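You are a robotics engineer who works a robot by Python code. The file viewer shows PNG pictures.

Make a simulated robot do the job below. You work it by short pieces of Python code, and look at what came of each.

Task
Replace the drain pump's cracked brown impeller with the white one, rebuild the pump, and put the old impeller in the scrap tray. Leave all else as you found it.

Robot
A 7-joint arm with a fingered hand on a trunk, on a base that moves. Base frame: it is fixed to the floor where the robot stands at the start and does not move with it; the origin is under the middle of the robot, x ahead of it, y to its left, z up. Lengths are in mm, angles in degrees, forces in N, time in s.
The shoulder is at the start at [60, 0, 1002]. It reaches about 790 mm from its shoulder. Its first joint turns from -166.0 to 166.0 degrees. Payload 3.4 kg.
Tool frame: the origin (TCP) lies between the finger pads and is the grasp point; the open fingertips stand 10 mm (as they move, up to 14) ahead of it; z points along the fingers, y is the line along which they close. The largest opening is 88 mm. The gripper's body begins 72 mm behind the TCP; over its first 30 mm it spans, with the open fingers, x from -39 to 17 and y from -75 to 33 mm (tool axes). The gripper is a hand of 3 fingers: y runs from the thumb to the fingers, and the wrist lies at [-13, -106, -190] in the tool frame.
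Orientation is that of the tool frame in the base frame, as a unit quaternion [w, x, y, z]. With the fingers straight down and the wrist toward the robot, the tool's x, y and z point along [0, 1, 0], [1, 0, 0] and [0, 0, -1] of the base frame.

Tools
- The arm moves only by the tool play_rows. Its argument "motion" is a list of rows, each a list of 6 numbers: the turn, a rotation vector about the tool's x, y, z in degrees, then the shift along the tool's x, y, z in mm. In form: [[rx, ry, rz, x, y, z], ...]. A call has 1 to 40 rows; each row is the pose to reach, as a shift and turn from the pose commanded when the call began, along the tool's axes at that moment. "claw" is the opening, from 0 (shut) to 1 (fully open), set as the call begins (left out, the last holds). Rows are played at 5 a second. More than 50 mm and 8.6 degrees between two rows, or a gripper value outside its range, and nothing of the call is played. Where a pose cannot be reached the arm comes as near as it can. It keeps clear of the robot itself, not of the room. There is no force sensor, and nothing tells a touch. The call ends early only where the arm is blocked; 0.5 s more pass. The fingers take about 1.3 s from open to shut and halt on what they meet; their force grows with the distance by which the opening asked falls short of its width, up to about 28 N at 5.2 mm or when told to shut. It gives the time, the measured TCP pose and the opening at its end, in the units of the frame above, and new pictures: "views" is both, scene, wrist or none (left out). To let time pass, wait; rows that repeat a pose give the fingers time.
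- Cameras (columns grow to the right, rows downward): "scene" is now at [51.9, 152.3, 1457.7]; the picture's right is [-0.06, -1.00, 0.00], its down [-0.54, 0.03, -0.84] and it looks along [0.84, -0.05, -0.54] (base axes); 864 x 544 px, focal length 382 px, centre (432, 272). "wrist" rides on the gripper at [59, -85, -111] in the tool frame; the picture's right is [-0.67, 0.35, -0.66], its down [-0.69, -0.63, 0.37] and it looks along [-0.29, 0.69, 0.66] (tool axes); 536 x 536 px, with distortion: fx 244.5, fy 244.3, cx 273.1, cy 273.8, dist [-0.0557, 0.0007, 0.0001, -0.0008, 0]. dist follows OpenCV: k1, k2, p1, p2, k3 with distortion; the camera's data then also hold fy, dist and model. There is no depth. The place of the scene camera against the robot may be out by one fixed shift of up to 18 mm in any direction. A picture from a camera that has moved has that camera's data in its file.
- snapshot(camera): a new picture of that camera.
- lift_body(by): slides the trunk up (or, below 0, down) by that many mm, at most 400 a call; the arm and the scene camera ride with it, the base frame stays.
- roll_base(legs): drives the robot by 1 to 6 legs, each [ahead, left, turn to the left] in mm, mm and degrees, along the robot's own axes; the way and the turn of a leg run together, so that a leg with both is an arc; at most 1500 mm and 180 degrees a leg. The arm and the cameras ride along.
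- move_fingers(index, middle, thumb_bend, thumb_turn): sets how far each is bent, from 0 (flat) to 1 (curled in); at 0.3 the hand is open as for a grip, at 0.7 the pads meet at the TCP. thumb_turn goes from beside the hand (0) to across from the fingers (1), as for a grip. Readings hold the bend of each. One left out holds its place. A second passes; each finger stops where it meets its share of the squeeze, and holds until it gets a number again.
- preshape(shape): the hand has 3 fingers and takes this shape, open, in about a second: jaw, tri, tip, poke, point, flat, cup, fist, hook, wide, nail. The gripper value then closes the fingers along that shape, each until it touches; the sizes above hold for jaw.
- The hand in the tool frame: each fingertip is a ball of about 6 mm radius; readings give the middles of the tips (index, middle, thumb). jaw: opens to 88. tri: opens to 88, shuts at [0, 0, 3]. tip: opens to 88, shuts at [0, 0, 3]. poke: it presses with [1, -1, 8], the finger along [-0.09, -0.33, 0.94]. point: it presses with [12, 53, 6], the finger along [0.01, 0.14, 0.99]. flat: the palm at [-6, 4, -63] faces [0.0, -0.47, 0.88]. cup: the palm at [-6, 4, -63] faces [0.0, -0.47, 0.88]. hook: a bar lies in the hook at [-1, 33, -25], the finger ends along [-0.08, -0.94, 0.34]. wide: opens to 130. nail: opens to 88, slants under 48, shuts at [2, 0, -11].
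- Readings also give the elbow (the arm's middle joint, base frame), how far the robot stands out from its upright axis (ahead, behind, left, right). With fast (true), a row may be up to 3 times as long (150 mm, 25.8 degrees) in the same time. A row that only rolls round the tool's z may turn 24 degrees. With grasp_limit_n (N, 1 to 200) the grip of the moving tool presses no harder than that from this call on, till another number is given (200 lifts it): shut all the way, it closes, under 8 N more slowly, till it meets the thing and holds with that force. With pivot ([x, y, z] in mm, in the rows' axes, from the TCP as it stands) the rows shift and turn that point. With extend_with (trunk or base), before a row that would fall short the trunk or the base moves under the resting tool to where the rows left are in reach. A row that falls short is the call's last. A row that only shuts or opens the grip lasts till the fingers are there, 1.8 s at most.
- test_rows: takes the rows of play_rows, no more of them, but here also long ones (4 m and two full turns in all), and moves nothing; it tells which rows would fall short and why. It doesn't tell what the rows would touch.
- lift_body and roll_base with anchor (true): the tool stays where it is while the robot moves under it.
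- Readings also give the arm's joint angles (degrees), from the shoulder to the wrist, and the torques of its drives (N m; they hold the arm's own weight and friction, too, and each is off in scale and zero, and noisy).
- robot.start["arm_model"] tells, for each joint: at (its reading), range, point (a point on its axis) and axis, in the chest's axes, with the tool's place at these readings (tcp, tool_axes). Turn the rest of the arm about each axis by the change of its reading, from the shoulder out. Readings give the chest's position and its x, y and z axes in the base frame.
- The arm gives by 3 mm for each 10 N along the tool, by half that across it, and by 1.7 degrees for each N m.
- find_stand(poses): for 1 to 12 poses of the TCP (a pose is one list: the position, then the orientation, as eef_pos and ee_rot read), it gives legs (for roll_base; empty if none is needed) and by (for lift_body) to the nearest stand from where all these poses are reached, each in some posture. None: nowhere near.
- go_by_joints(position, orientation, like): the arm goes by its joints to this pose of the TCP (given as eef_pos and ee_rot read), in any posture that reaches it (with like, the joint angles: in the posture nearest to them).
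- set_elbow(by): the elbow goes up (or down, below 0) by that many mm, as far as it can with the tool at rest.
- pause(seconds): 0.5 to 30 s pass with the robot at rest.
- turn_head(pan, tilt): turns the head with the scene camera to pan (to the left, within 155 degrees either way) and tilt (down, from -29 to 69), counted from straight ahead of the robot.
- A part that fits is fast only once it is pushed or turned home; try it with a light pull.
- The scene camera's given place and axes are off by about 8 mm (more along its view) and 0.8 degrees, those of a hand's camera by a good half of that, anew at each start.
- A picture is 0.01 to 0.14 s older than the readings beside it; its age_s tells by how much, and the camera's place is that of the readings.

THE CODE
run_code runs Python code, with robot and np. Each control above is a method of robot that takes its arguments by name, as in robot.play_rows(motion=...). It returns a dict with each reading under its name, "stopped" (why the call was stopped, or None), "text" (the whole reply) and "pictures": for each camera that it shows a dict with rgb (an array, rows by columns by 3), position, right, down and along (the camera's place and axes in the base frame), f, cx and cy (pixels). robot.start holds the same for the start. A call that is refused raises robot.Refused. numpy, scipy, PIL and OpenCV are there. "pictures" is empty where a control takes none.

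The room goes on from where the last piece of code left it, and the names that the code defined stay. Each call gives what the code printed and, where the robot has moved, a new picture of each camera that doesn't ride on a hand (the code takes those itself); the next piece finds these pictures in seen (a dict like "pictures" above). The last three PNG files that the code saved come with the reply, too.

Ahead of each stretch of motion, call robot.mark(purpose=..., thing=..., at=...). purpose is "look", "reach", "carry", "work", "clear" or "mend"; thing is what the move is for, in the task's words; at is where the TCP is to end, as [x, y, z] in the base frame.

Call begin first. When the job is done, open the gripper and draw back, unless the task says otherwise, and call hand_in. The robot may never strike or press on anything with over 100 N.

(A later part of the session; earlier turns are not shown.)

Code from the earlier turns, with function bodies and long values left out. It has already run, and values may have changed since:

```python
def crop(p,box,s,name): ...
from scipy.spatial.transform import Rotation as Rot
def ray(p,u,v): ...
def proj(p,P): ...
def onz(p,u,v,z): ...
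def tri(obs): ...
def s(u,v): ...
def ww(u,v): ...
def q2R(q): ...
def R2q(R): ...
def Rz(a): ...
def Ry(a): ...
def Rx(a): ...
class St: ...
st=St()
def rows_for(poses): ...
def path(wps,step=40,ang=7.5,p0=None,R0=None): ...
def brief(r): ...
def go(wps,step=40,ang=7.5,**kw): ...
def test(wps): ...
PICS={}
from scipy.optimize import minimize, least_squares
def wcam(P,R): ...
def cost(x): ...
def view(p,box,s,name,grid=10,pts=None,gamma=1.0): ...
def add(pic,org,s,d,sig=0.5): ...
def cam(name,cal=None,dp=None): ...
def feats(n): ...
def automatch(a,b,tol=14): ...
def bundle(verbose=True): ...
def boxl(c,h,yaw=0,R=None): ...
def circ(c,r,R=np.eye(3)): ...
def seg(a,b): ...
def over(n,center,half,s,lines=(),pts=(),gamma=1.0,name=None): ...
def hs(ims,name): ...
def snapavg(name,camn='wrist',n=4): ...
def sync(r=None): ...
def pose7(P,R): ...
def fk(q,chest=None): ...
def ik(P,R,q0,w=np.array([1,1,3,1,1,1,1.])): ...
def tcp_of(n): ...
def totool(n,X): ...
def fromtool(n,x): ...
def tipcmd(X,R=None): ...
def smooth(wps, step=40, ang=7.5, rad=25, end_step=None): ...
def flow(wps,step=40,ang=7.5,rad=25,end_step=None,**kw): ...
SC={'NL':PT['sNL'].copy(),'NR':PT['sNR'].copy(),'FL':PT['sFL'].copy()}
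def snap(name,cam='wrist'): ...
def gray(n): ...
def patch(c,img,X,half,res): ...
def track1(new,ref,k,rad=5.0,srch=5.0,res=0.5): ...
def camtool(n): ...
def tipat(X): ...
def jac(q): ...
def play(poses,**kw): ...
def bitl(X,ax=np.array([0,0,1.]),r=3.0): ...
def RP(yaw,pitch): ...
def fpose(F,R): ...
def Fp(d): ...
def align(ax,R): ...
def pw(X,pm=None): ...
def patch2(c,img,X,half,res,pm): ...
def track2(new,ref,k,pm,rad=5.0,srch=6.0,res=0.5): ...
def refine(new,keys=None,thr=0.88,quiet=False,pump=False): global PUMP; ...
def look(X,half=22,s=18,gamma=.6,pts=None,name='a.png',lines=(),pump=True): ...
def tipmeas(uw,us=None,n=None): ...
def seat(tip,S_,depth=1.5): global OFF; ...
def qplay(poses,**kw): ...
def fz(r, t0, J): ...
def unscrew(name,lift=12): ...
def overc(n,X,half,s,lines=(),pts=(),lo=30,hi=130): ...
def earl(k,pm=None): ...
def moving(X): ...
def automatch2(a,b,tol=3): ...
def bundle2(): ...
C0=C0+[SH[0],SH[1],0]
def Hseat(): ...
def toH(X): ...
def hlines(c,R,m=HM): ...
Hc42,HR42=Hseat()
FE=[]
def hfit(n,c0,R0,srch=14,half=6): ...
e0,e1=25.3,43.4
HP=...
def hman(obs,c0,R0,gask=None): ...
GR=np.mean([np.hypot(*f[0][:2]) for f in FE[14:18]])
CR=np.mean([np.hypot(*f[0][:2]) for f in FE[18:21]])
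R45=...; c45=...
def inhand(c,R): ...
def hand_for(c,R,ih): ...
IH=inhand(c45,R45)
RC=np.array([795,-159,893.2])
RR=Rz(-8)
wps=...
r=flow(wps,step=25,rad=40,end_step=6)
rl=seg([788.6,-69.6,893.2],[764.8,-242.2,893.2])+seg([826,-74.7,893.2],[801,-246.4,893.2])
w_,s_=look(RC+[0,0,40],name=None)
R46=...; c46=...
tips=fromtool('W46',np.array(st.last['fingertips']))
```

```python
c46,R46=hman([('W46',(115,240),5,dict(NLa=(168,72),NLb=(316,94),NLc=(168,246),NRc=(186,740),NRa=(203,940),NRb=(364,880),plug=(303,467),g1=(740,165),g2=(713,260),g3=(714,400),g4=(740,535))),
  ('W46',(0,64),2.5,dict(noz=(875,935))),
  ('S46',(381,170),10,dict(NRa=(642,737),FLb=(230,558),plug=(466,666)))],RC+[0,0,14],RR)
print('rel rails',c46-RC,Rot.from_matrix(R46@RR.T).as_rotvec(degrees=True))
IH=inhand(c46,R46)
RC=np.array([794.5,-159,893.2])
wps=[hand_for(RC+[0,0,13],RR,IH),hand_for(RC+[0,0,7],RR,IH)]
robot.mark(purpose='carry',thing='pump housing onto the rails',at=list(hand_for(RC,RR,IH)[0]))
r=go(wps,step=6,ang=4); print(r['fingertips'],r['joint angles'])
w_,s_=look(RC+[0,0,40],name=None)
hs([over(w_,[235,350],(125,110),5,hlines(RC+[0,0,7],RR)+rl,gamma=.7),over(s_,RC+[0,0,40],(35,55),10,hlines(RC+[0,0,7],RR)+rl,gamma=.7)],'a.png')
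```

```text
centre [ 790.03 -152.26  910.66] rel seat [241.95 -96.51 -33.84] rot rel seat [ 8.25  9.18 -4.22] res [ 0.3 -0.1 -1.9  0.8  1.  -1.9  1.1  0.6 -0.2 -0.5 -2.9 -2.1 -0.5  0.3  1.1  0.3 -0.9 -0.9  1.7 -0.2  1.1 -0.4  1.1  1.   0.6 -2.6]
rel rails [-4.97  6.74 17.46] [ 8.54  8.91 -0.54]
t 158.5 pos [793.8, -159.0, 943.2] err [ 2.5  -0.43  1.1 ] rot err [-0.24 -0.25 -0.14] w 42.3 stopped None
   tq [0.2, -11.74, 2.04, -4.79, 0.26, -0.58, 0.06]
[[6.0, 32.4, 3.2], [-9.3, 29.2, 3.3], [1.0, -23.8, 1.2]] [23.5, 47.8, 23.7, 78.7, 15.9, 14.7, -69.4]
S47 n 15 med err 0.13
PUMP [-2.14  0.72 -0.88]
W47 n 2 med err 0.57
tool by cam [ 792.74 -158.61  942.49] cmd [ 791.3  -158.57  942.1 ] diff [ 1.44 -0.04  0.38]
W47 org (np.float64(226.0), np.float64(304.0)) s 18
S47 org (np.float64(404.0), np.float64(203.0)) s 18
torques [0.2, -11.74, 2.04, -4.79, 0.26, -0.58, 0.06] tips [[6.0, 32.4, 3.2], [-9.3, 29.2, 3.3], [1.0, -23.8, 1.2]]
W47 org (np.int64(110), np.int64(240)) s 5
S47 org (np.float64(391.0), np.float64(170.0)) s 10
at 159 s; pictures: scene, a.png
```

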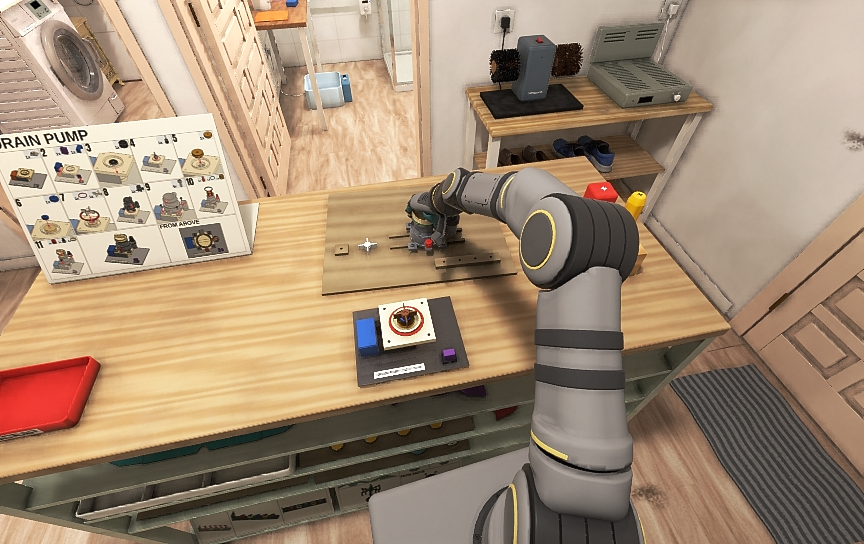

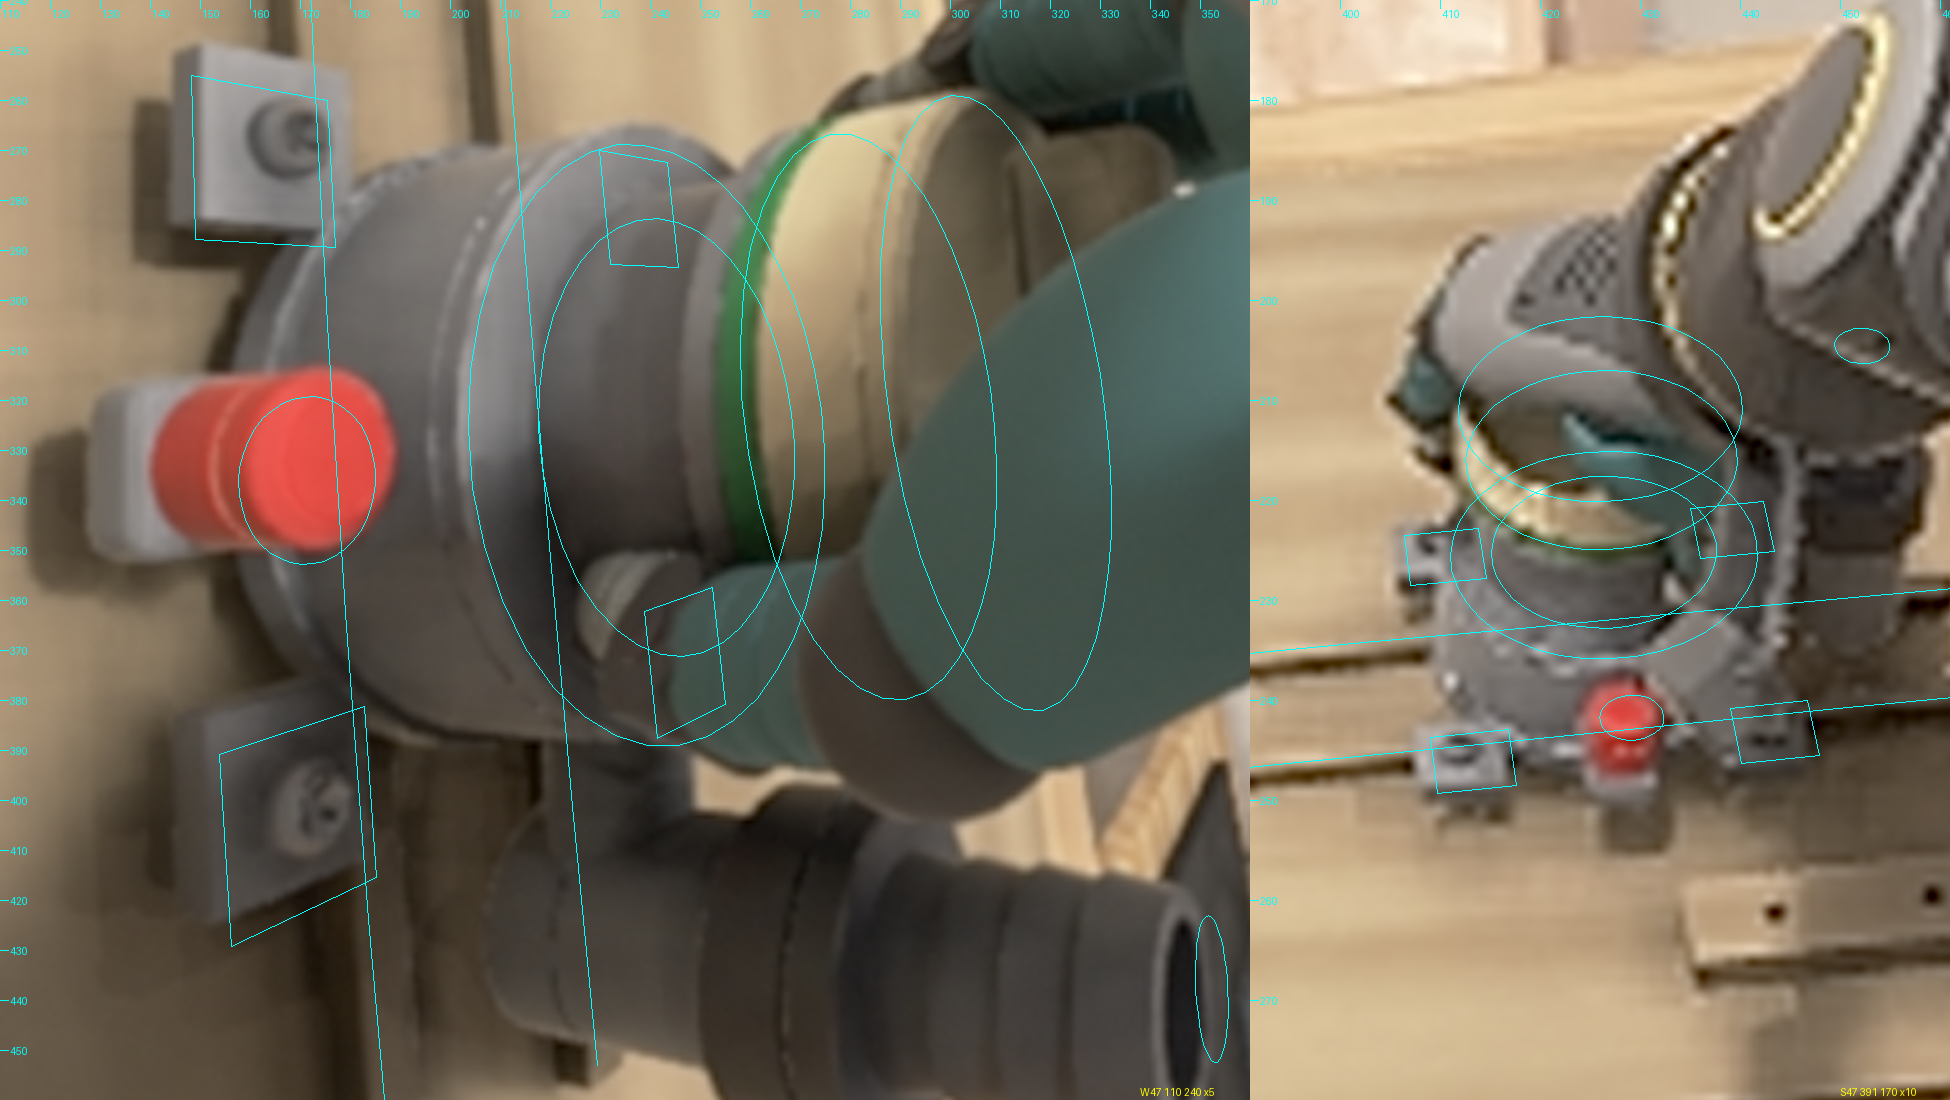

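```python
t0=np.array(st.last['joint torques']); J=jac(st.last['joint angles'])
P0=st.p.copy(); Rl=Rx(-1.5)@st.R; print(Rl)
r=play([(P0+[0.5,-1,-2.5],Rl),(P0+[0.5,-1.5,-5],Rl),(P0+[0.5,-1.5,-7],Rl),(P0+[0.5,-1.5,-9],Rl)]); print('F',fz(r,t0,J),r['fingertips'])
w_,s_=look(RC+[0,0,40],name=None)
hs([over(w_,[235,350],(125,110),5,hlines(RC,RR)+rl,gamma=.7),over(s_,RC+[0,0,40],(35,55),10,hlines(RC,RR)+rl,gamma=.7)],'a.png')
```

```text
[[-0.54  0.8   0.27]
 [ 0.77  0.6  -0.21]
 [-0.33  0.09 -0.94]]
t 159.6 pos [794.3, -159.7, 939.7] err [2.5  0.37 6.6 ] rot err [-0.33 -0.35 -0.29] w 42.7 stopped None
   tq [0.97, -7.18, -0.94, -1.67, -0.17, 0.09, 0.1]
F 7.949073408523662 [[6.0, 32.4, 3.2], [-8.4, 30.5, 3.8], [-0.4, -23.9, 1.1]]
S48 n 13 med err 0.14
PUMP [-2.13  0.75 -0.95]
W48 n 2 med err 0.63
tool by cam [ 793.22 -159.68  939.62] cmd [ 791.8  -160.07  933.1 ] diff [1.42 0.39 6.52]
W48 org (np.float64(229.0), np.float64(301.0)) s 18
S48 org (np.float64(404.0), np.float64(203.0)) s 18
torques [0.97, -7.18, -0.94, -1.67, -0.17, 0.09, 0.1] tips [[6.0, 32.4, 3.2], [-8.4, 30.5, 3.8], [-0.4, -23.9, 1.1]]
W48 org (np.int64(110), np.int64(240)) s 5
S48 org (np.float64(391.0), np.float64(170.0)) s 10
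at 160 s; pictures: scene, a.png
```

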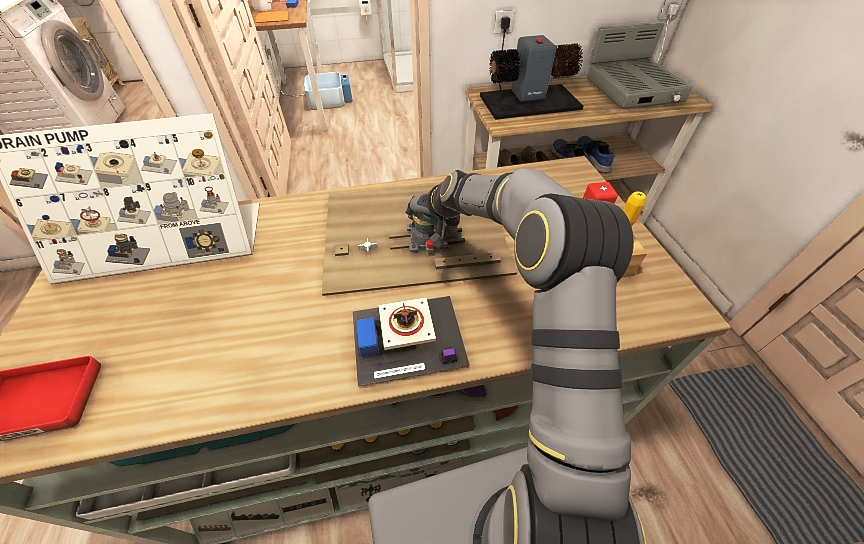

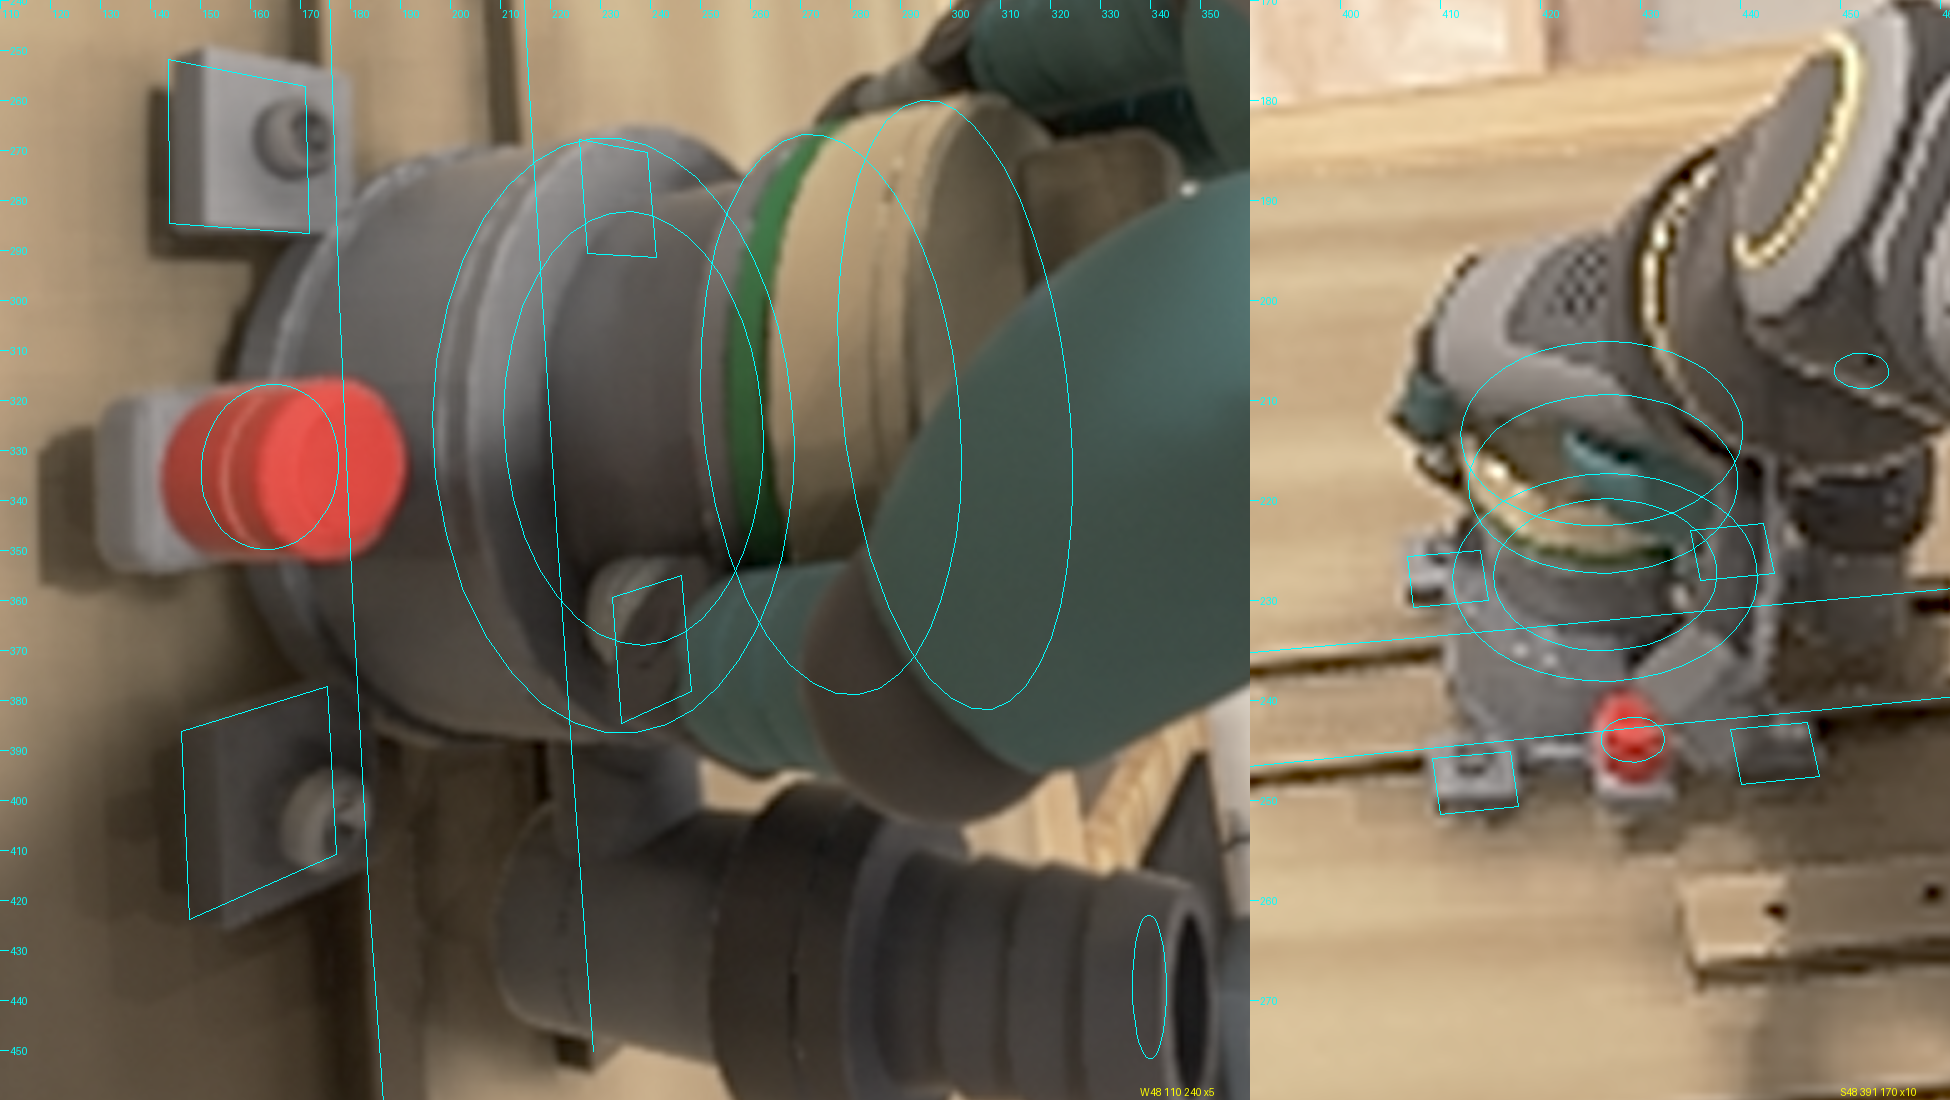

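```python
P0=st.p.copy(); Rl=st.R.copy()
robot.mark(purpose='clear',thing='pump housing',at=list(P0+[0,0,90]))
r=play([(P0+[0,0,z_],Rl) for z_ in (3,5,6,7,8,9,10)],claw=1.0)
w_,s_=look(RC+[0,0,40],name=None)
hs([over(w_,[235,350],(125,110),5,gamma=.7),over(s_,RC+[0,0,40],(35,55),10,gamma=.7)],'a.png')
print(r['fingertips'])
hs([over(n,pw(C0)+[0,0,950],(34,34),14,gamma=.6) for n in (s_,)],'b.png')
```

```text
t 161.7 pos [793.3, -161.3, 943.9] err [ 1.5  -1.23  0.8 ] rot err [-0.15 -0.45 -0.15] w 79.8 stopped None
   tq [0.24, -11.17, 1.62, -4.29, 0.19, -0.31, 0.09]
S49 n 13 med err 0.23
PUMP [-2.16  0.64 -0.89]
W49 n 2 med err 0.57
tool by cam [ 792.36 -160.72  943.75] cmd [ 791.8  -160.07  943.1 ] diff [ 0.56 -0.64  0.65]
W49 org (np.float64(224.0), np.float64(300.0)) s 18
S49 org (np.float64(404.0), np.float64(203.0)) s 18
torques [0.24, -11.17, 1.62, -4.29, 0.19, -0.31, 0.09] tips [[5.8, 50.4, 2.3], [-9.6, 49.9, 2.8], [0.3, -50.2, 1.3]]
W49 org (np.int64(110), np.int64(240)) s 5
S49 org (np.float64(391.0), np.float64(170.0)) s 10
[[5.8, 50.4, 2.3], [-9.6, 49.9, 2.8], [0.3, -50.2, 1.3]]
S49 org (np.float64(372.0), np.float64(285.0)) s 14
at 165 s; pictures: scene, a.png, b.png
```

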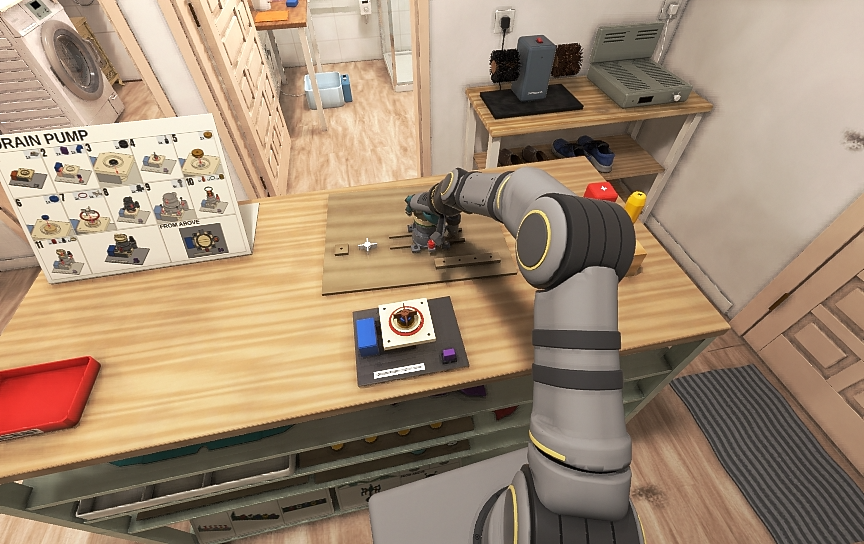

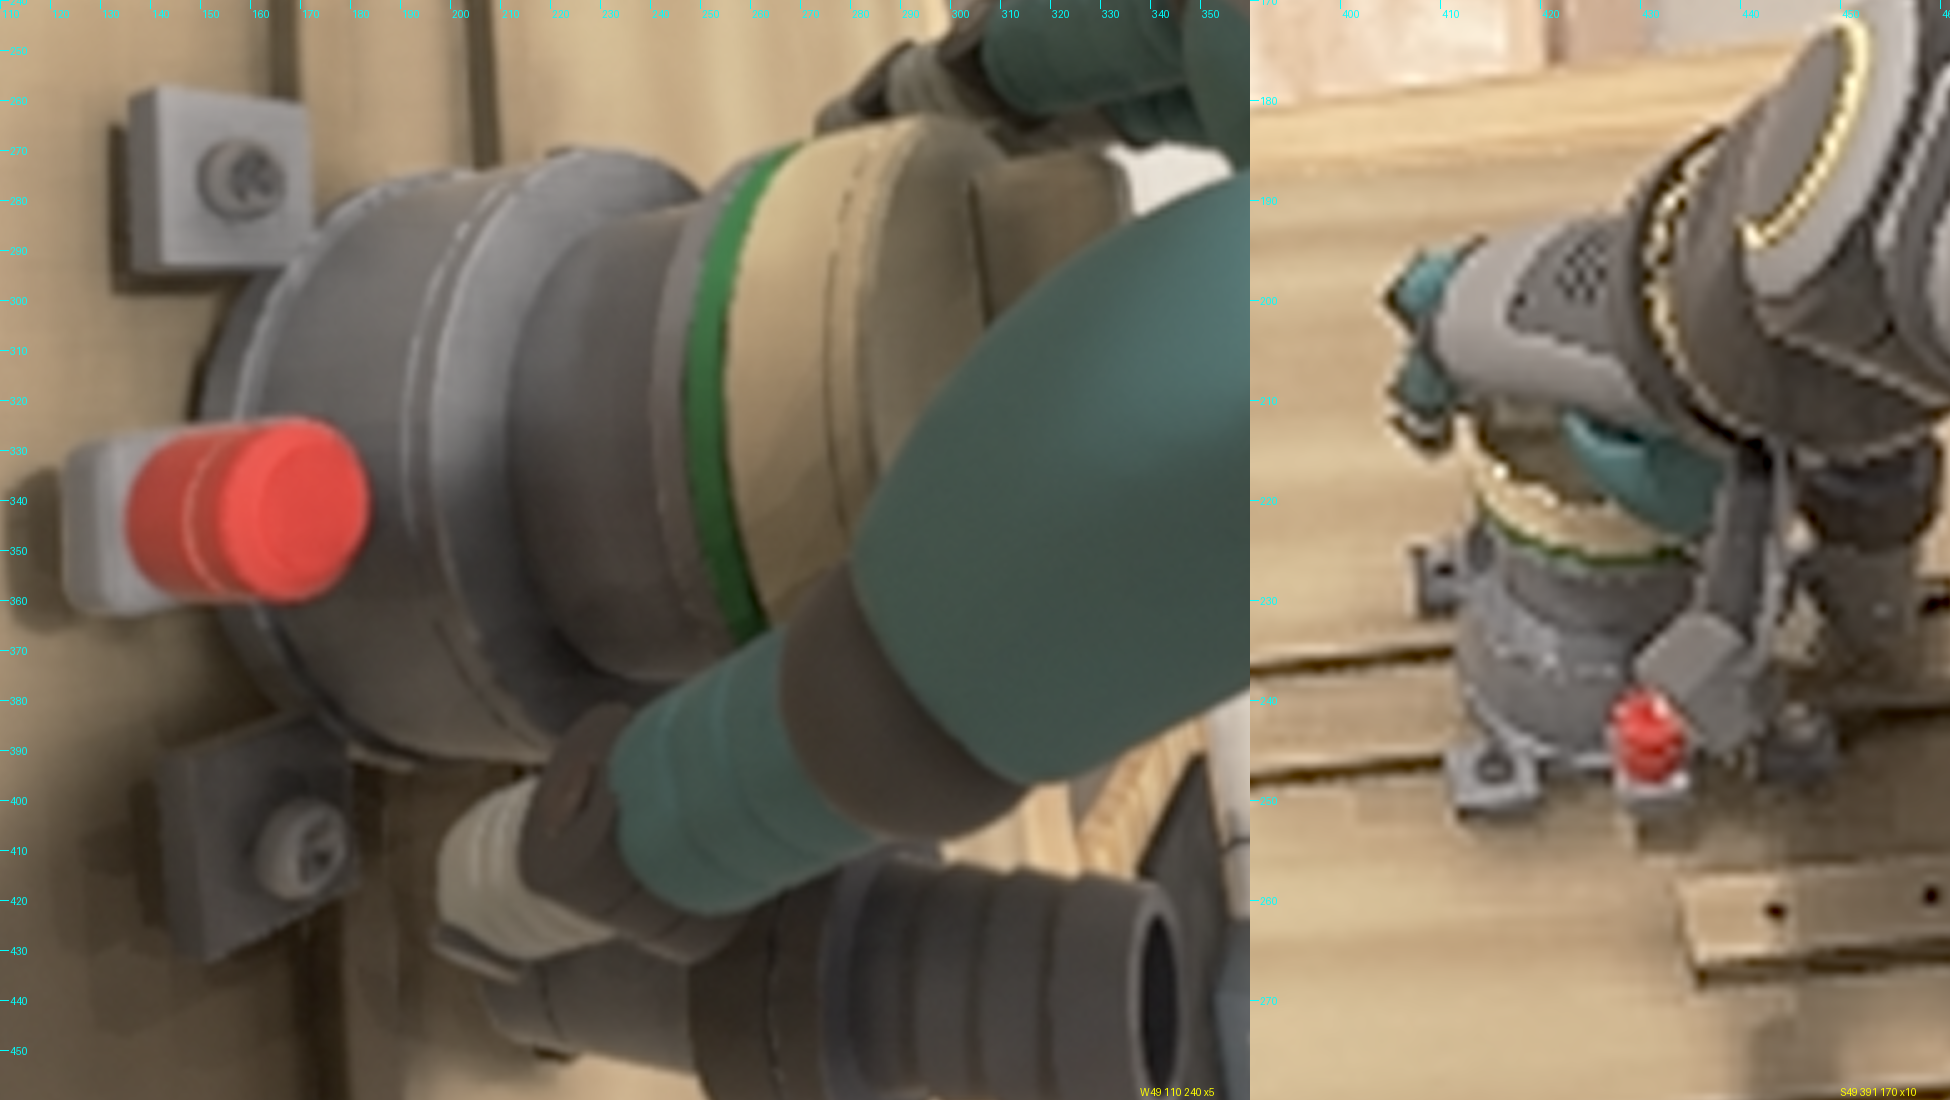

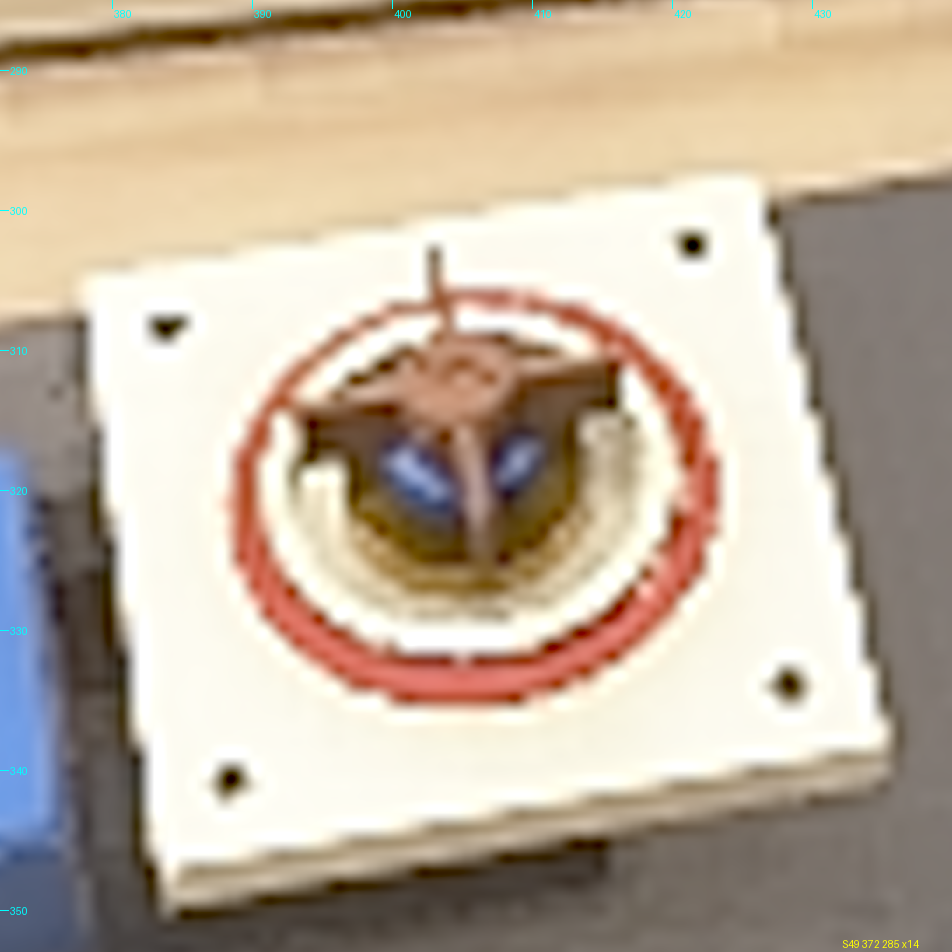

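```python
Ri=RP(41,0); IC=pw(C0)
P0=st.p.copy()
robot.mark(purpose='clear',thing='pump housing',at=list(P0+[0,0,80]))
r=go([(P0+[0,0,30],Rot.from_rotvec(Rot.from_matrix(RP(35,0)@st.R.T).as_rotvec()*0.3).as_matrix()@st.R,12),(P0+[0,0,75],RP(36,0),20)])
w_,s_=look(RC+[0,0,40],half=65,s=6,gamma=.7,name='b.png'); HOUSE_PIC=(w_,s_)
robot.mark(purpose='reach',thing='cracked brown impeller',at=list(IC+[0,0,965]))
r=flow([(np.array([720,-125,1030.]),RP(38,0)),(IC+[15,-5,1020],Ri),(IC+[-1,0,1000],Ri)],rad=30,claw=0.5); print(r['joint angles'],r['fingertips'])
w_,s_=look(IC+[0,0,960],half=50,s=8,gamma=.7)
```

```text
t 167.4 pos [793.5, -159.4, 1020.1] err [1.7  0.67 2.  ] rot err [-0.26 -0.25 -0.26] w 79.2 stopped None
   tq [-0.34, -11.48, 0.84, -4.78, 0.43, -0.14, 0.14]
S50 n 16 med err 0.15
PUMP [-2.02  0.66 -0.94]
W50 n 4 med err 0.2
tool by cam [ 793.71 -158.76 1017.41] cmd [ 791.8  -160.07 1018.1 ] diff [ 1.91  1.32 -0.7 ]
W50 org (np.float64(130.0), np.float64(283.0)) s 6
S50 org (np.float64(361.0), np.float64(160.0)) s 6
torques [-0.34, -11.48, 0.84, -4.78, 0.43, -0.14, 0.14] tips [[5.8, 50.4, 2.3], [-9.6, 49.9, 2.8], [0.3, -50.2, 1.3]]
t 173.8 pos [549.6, -56.3, 1000.3] err [ 2.65 -0.38  0.3 ] rot err [ 0.01 -0.26 -0.03] w 43.1 stopped None
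   tq [0.08, -3.62, -0.46, -4.29, 0.31, 0.05, 0.11]
[34.7, -0.1, 33.9, 130.0, 51.5, 31.0, -82.5] [[5.3, 26.7, 3.2], [-9.1, 27.9, 3.7], [-0.6, -28.2, 2.4]]
S51 n 10 med err 0.25
PUMP [-2.18  0.93 -0.99]
W51 n 12 med err 0.23
tool by cam [547.53 -54.98 999.48] cmd [ 546.95  -55.92 1000.  ] diff [ 0.57  0.95 -0.52]
W51 org (np.float64(174.0), np.float64(289.0)) s 8
S51 org (np.float64(356.0), np.float64(265.0)) s 8
torques [0.08, -3.62, -0.46, -4.29, 0.31, 0.05, 0.11] tips [[5.3, 26.7, 3.2], [-9.1, 27.9, 3.7], [-0.6, -28.2, 2.4]]
at 174 s; pictures: scene, b.png, a.png
```

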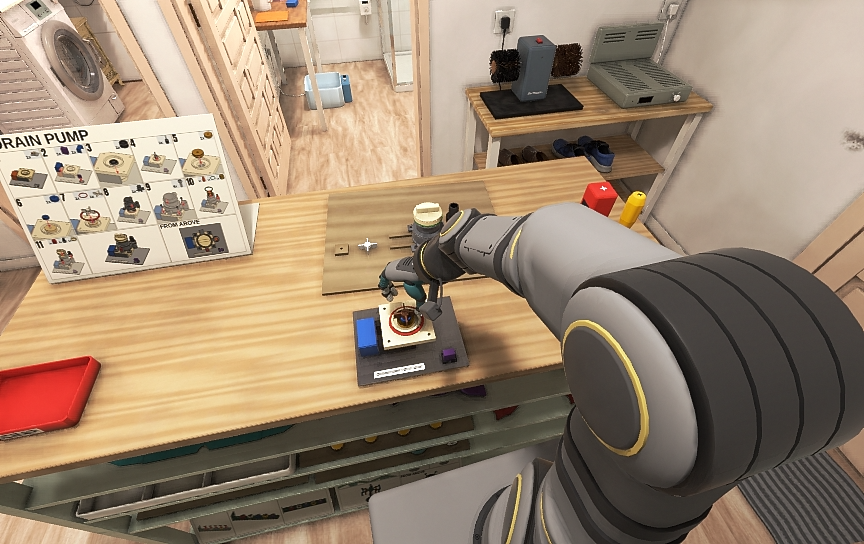

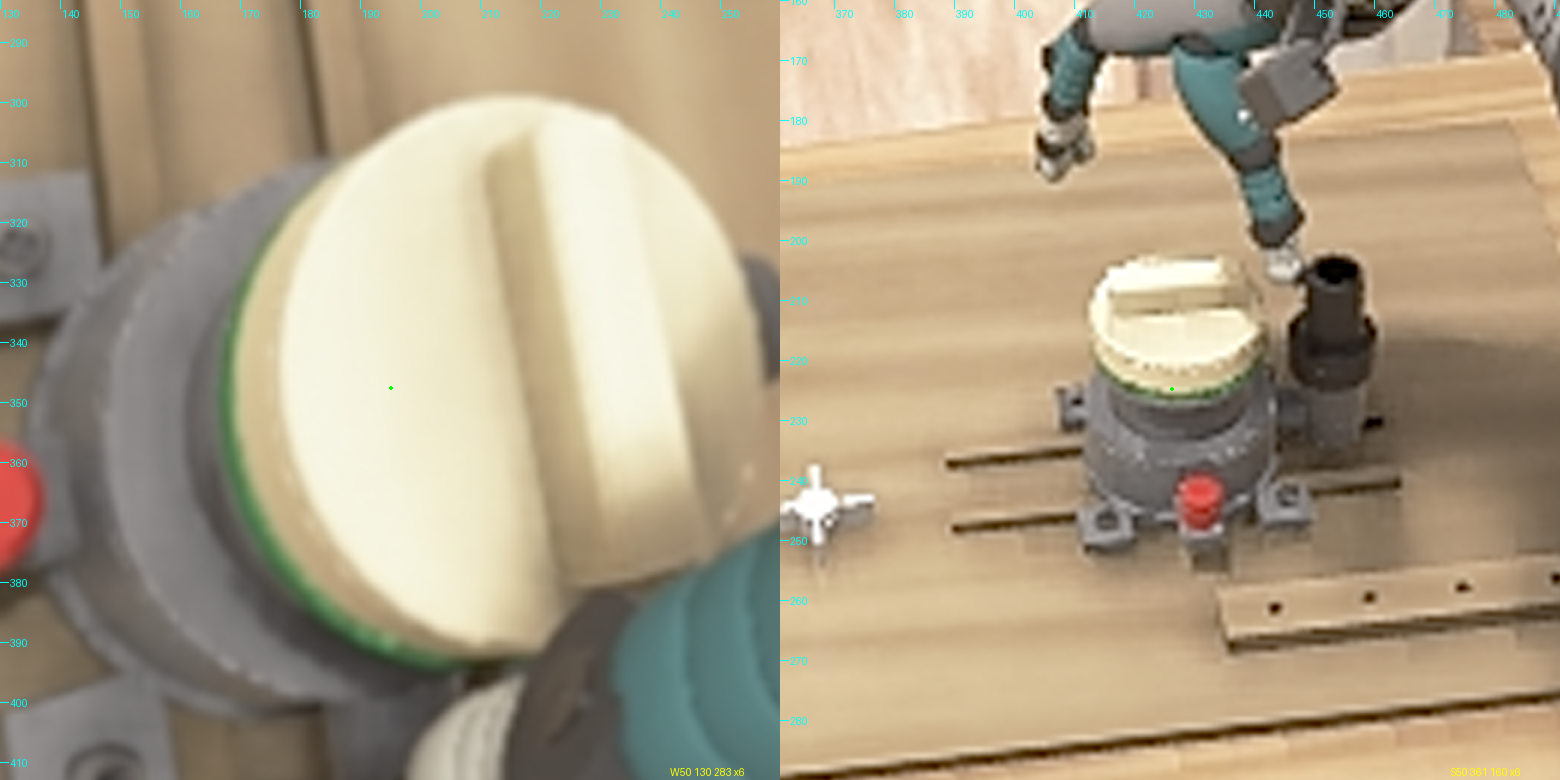

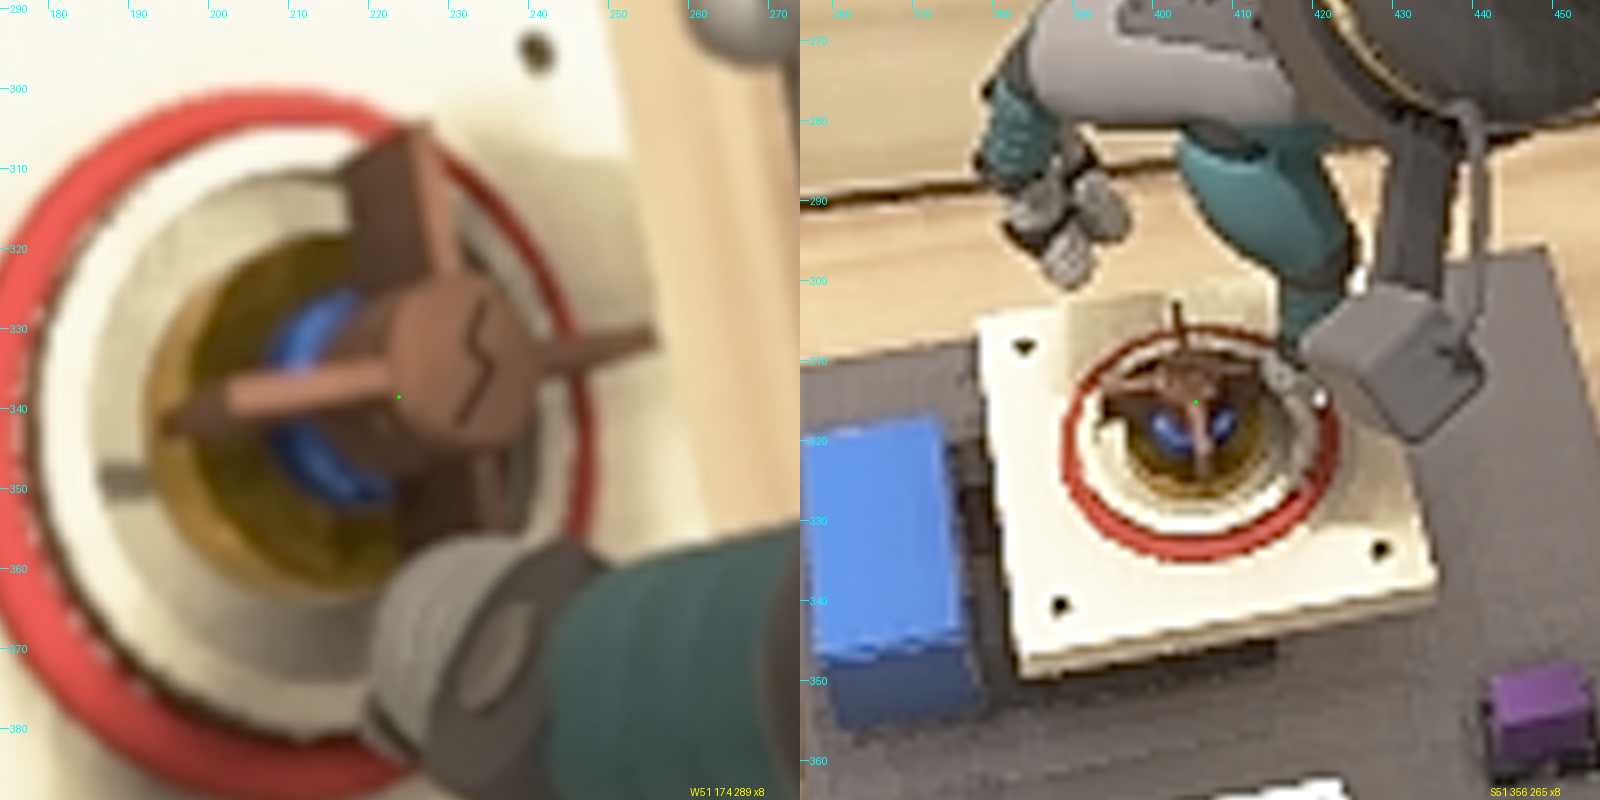

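```python
c=cam('W51')
def W(x,y): return (174+x/8,289+y/8)
X,e=tri([(c,*W(462,360)),(cam('S49'),372+459/14,285+378/14)]); print('hub top',X,e,IC)
for z in (966,968,970,972): print(z,onz(c,*W(462,360),z)-IC)
zt=968.5; hub=onz(c,*W(462,360),zt)
for nm,xy in [('near',(229,397)),('left',(421,124)),('far',(657,333)),('hubL',(385,372)),('hubR',(538,352))]:
    p=onz(c,*W(*xy),zt)-hub; print(nm,p,np.hypot(*p[:2]),np.degrees(np.arctan2(p[1],p[0])))
for z in (954,956,958,960): print('bottom',z,onz(c,*W(162,425),z)-hub,onz(c,*W(345,168),z)-hub)
for k,(a,b) in dict(FL=(167,327),FR=(691,244),NL=(230,779),NR=(788,684)).items(): print(k,onz(cam('S49'),372+a/14,285+b/14,944),pw(SC[k]))
print(onz(c,*W(537,53),944))
over('W51',[200,340],(110,110),5,gamma=.7,name='a.png');
```

```text
hub top [544.63 -55.16 975.41] [0.2, 0.2] [547.95 -55.92   0.  ]
966 [  2.96   1.4  966.  ]
968 [  1.59   1.26 968.  ]
970 [  0.21   1.12 970.  ]
972 [ -1.16   0.98 972.  ]
near [-21.1    1.27   0.  ] 21.134112016705554 176.54632847317413
left [ 1.56 20.17  0.  ] 20.227152979019102 85.56354049378729
far [20.94 -1.66  0.  ] 21.005184691547573 -4.53536928849213
hubL [-7.4   0.47  0.  ] 7.413529243232219 176.3604909246969
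hubR [ 7.68 -0.82  0.  ] 7.724699097187237 -6.06282776247049
bottom 954 [-19.62   1.41 -14.5 ] [  2.53  20.16 -14.5 ]
bottom 956 [-20.61   1.26 -12.5 ] [  1.25  19.77 -12.5 ]
bottom 958 [-21.59   1.12 -10.5 ] [ -0.02  19.38 -10.5 ]
bottom 960 [-22.58   0.97  -8.5 ] [-1.3  18.99 -8.5 ]
FL [584.99 -23.01 944.  ] [585.45 -23.48 951.13]
FR [579.39 -92.55 944.  ] [580.06 -93.24 950.81]
NL [516.   -17.83 944.  ] [515.81 -18.03 951.86]
NR [510.53 -87.38 944.  ] [510.41 -87.79 951.53]
[584.52 -23.19 944.  ]
W51 org (np.int64(90), np.int64(230)) s 5
at 174 s; pictures: a.png
```

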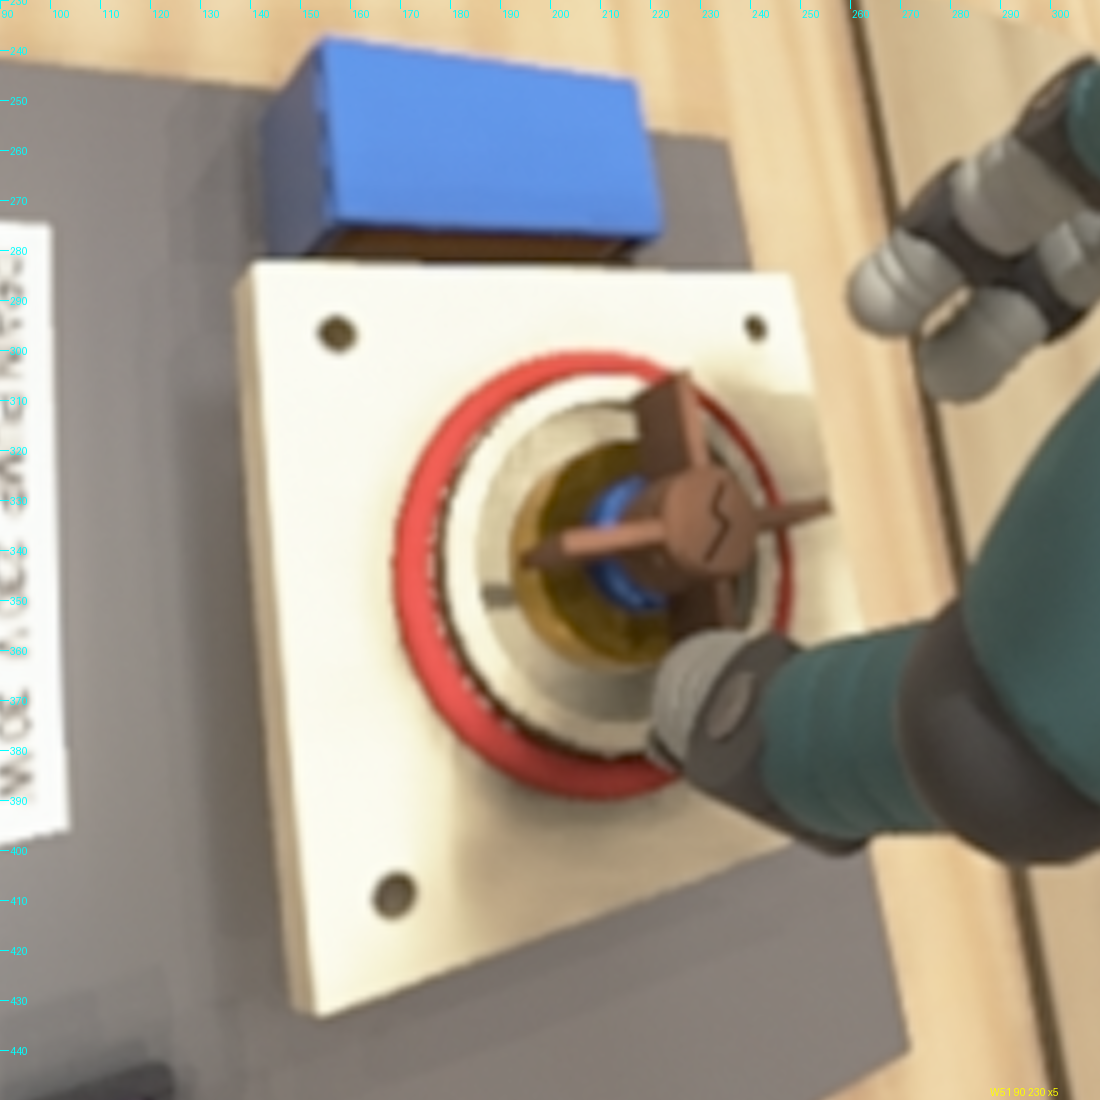

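```python
AX=np.array([547.8,-55.1,0]); ZT=970.5; BIAS=np.array([1.2,0.3,0.3])
Ri=RP(40.8,0)
PI=AX+[0,0,ZT-3.2]-Ri@[-1.3,-2,0]-BIAS
robot.mark(purpose='reach',thing='cracked brown impeller',at=list(PI))
r=go([(PI+[0,0,20],Ri,12),(PI,Ri,7)])
t0=np.array(r['joint torques']); J=jac(r['joint angles'])
r=play([(PI,Ri)],claw=0.0,grasp_limit_n=15); print(r['fingertips'])
def impl(c,yaw,R=None):
    R=Rz(yaw) if R is None else R; c=np.array(c,float); L=circ(c,7.4,R)
    for k in range(4): L+=[np.array([[7.4,0,0],[20.5,0,0],[20.5,0,-12],[7.4,0,-12]])@Rz(90*k).T@R.T+c]
    return L
w_,s_=look(AX+[0,0,965],half=50,s=8,gamma=.7,lines=impl(AX+[0,0,ZT],-4.1))
```

```text
t 175.3 pos [549.6, -54.2, 967.5] err [ 2.34 -1.09  0.5 ] rot err [ 0.01 -0.26  0.17] w 43.1 stopped None
   tq [-0.11, -3.94, 0.29, -3.45, 0.37, 0.01, 0.07]
t 177.2 pos [550.0, -53.8, 967.0] err [ 2.74 -0.69  0.  ] rot err [ 0.11 -0.3   0.17] w 13.2 stopped None
   tq [0.22, -3.9, -0.13, -3.42, 0.2, 0.18, 0.05]
[[4.7, 11.2, 4.0], [-9.6, 12.4, 2.6], [-0.4, -14.0, 1.9]]
S52 n 10 med err 0.26
PUMP [-2.29  0.92 -0.97]
W52 n 13 med err 0.42
tool by cam [548.29 -52.34 965.92] cmd [547.26 -53.11 967.  ] diff [ 1.02  0.76 -1.08]
W52 org (np.float64(209.0), np.float64(279.0)) s 8
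S52 org (np.float64(355.0), np.float64(264.0)) s 8
torques [0.22, -3.9, -0.13, -3.42, 0.2, 0.18, 0.05] tips [[4.7, 11.2, 4.0], [-9.6, 12.4, 2.6], [-0.4, -14.0, 1.9]]
at 177 s; pictures: scene, a.png
```

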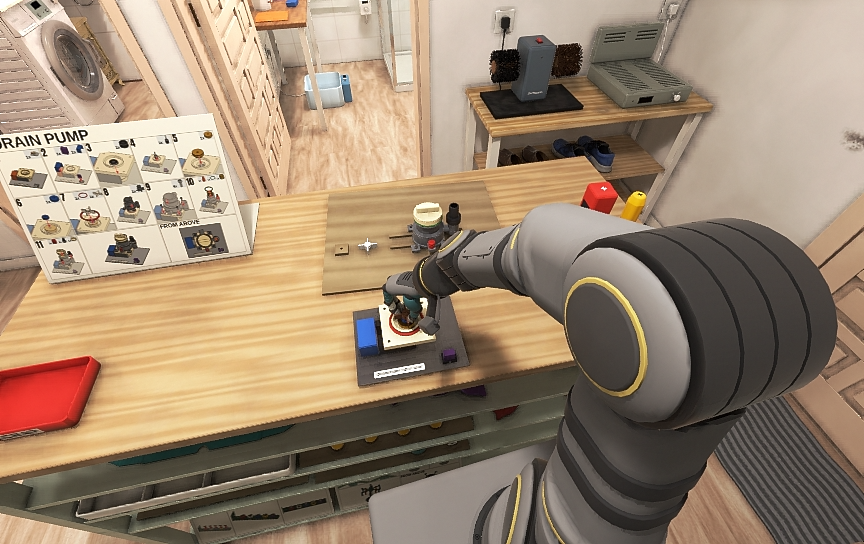

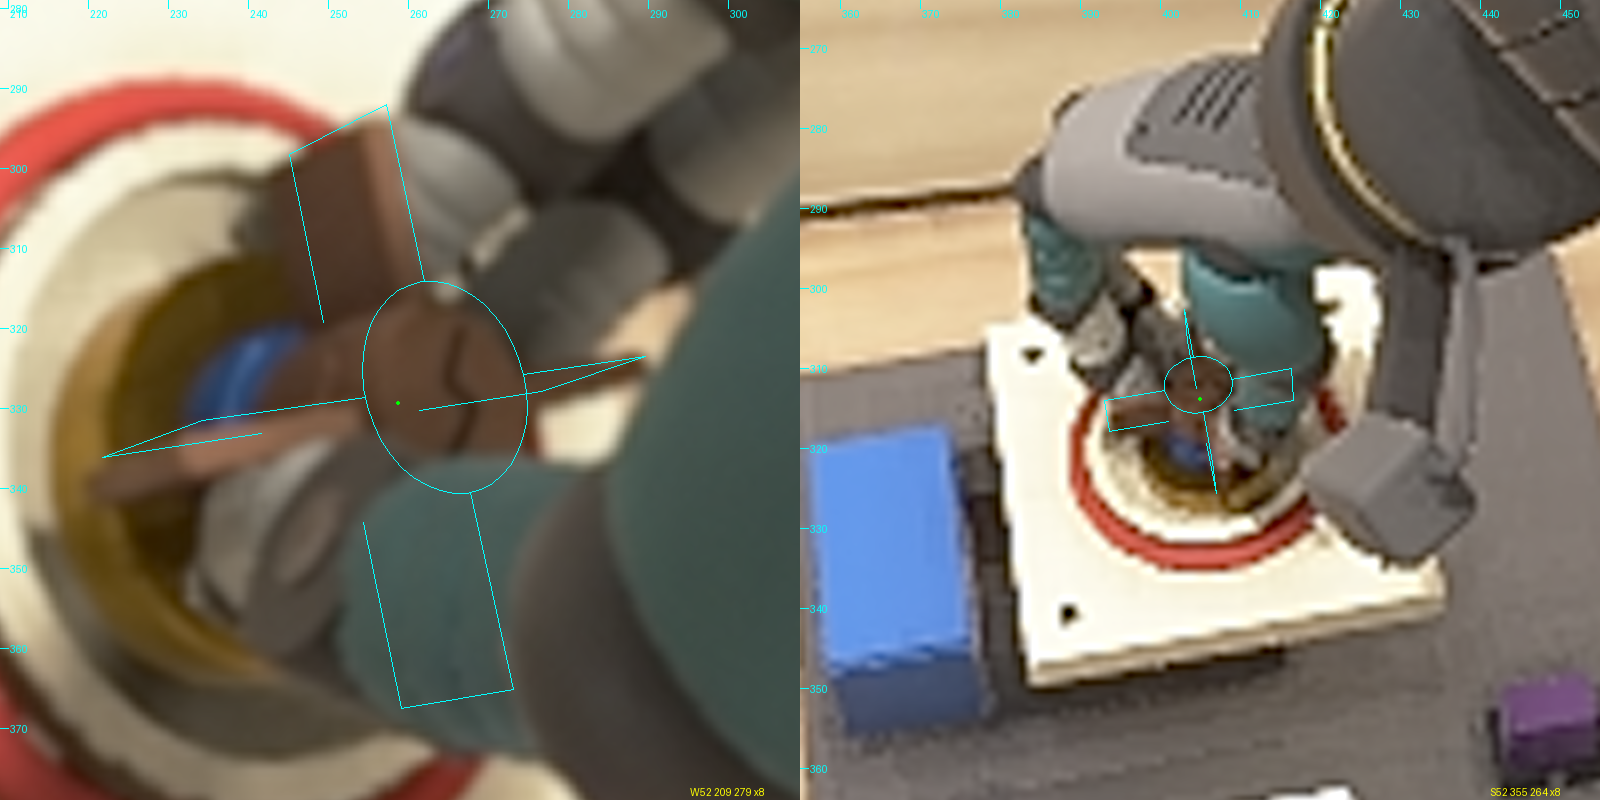

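```python
robot.mark(purpose='work',thing='cracked brown impeller: pull off its shaft',at=list(PI+[0,0,30]))
r=play([(PI+[0,0,z_],Ri) for z_ in (1.5,3,4.5,6)]); print('F',fz(r,t0,J),r['fingertips'])
w_,s_=look(AX+[0,0,965],half=50,s=8,gamma=.7,lines=impl(AX+[0,0,ZT+6],-4.1))
```

```text
t 178.5 pos [549.5, -53.6, 972.7] err [ 2.24 -0.49 -0.3 ] rot err [ 0.11 -0.3   0.17] w 12.0 stopped None
   tq [-0.26, -4.85, 0.19, -4.2, 0.21, 0.24, 0.12]
F -2.7681999429787756 [[5.4, 9.8, 2.8], [-9.0, 10.5, 3.3], [1.8, -13.6, 1.7]]
S53 n 10 med err 0.25
PUMP [-2.28  0.94 -1.  ]
W53 n 12 med err 0.32
tool by cam [548.48 -52.2  971.84] cmd [547.26 -53.11 973.  ] diff [ 1.21  0.91 -1.16]
W53 org (np.float64(202.0), np.float64(282.0)) s 8
S53 org (np.float64(355.0), np.float64(264.0)) s 8
torques [-0.26, -4.85, 0.19, -4.2, 0.21, 0.24, 0.12] tips [[5.4, 9.8, 2.8], [-9.0, 10.5, 3.3], [1.8, -13.6, 1.7]]
at 179 s; pictures: scene, a.png
```

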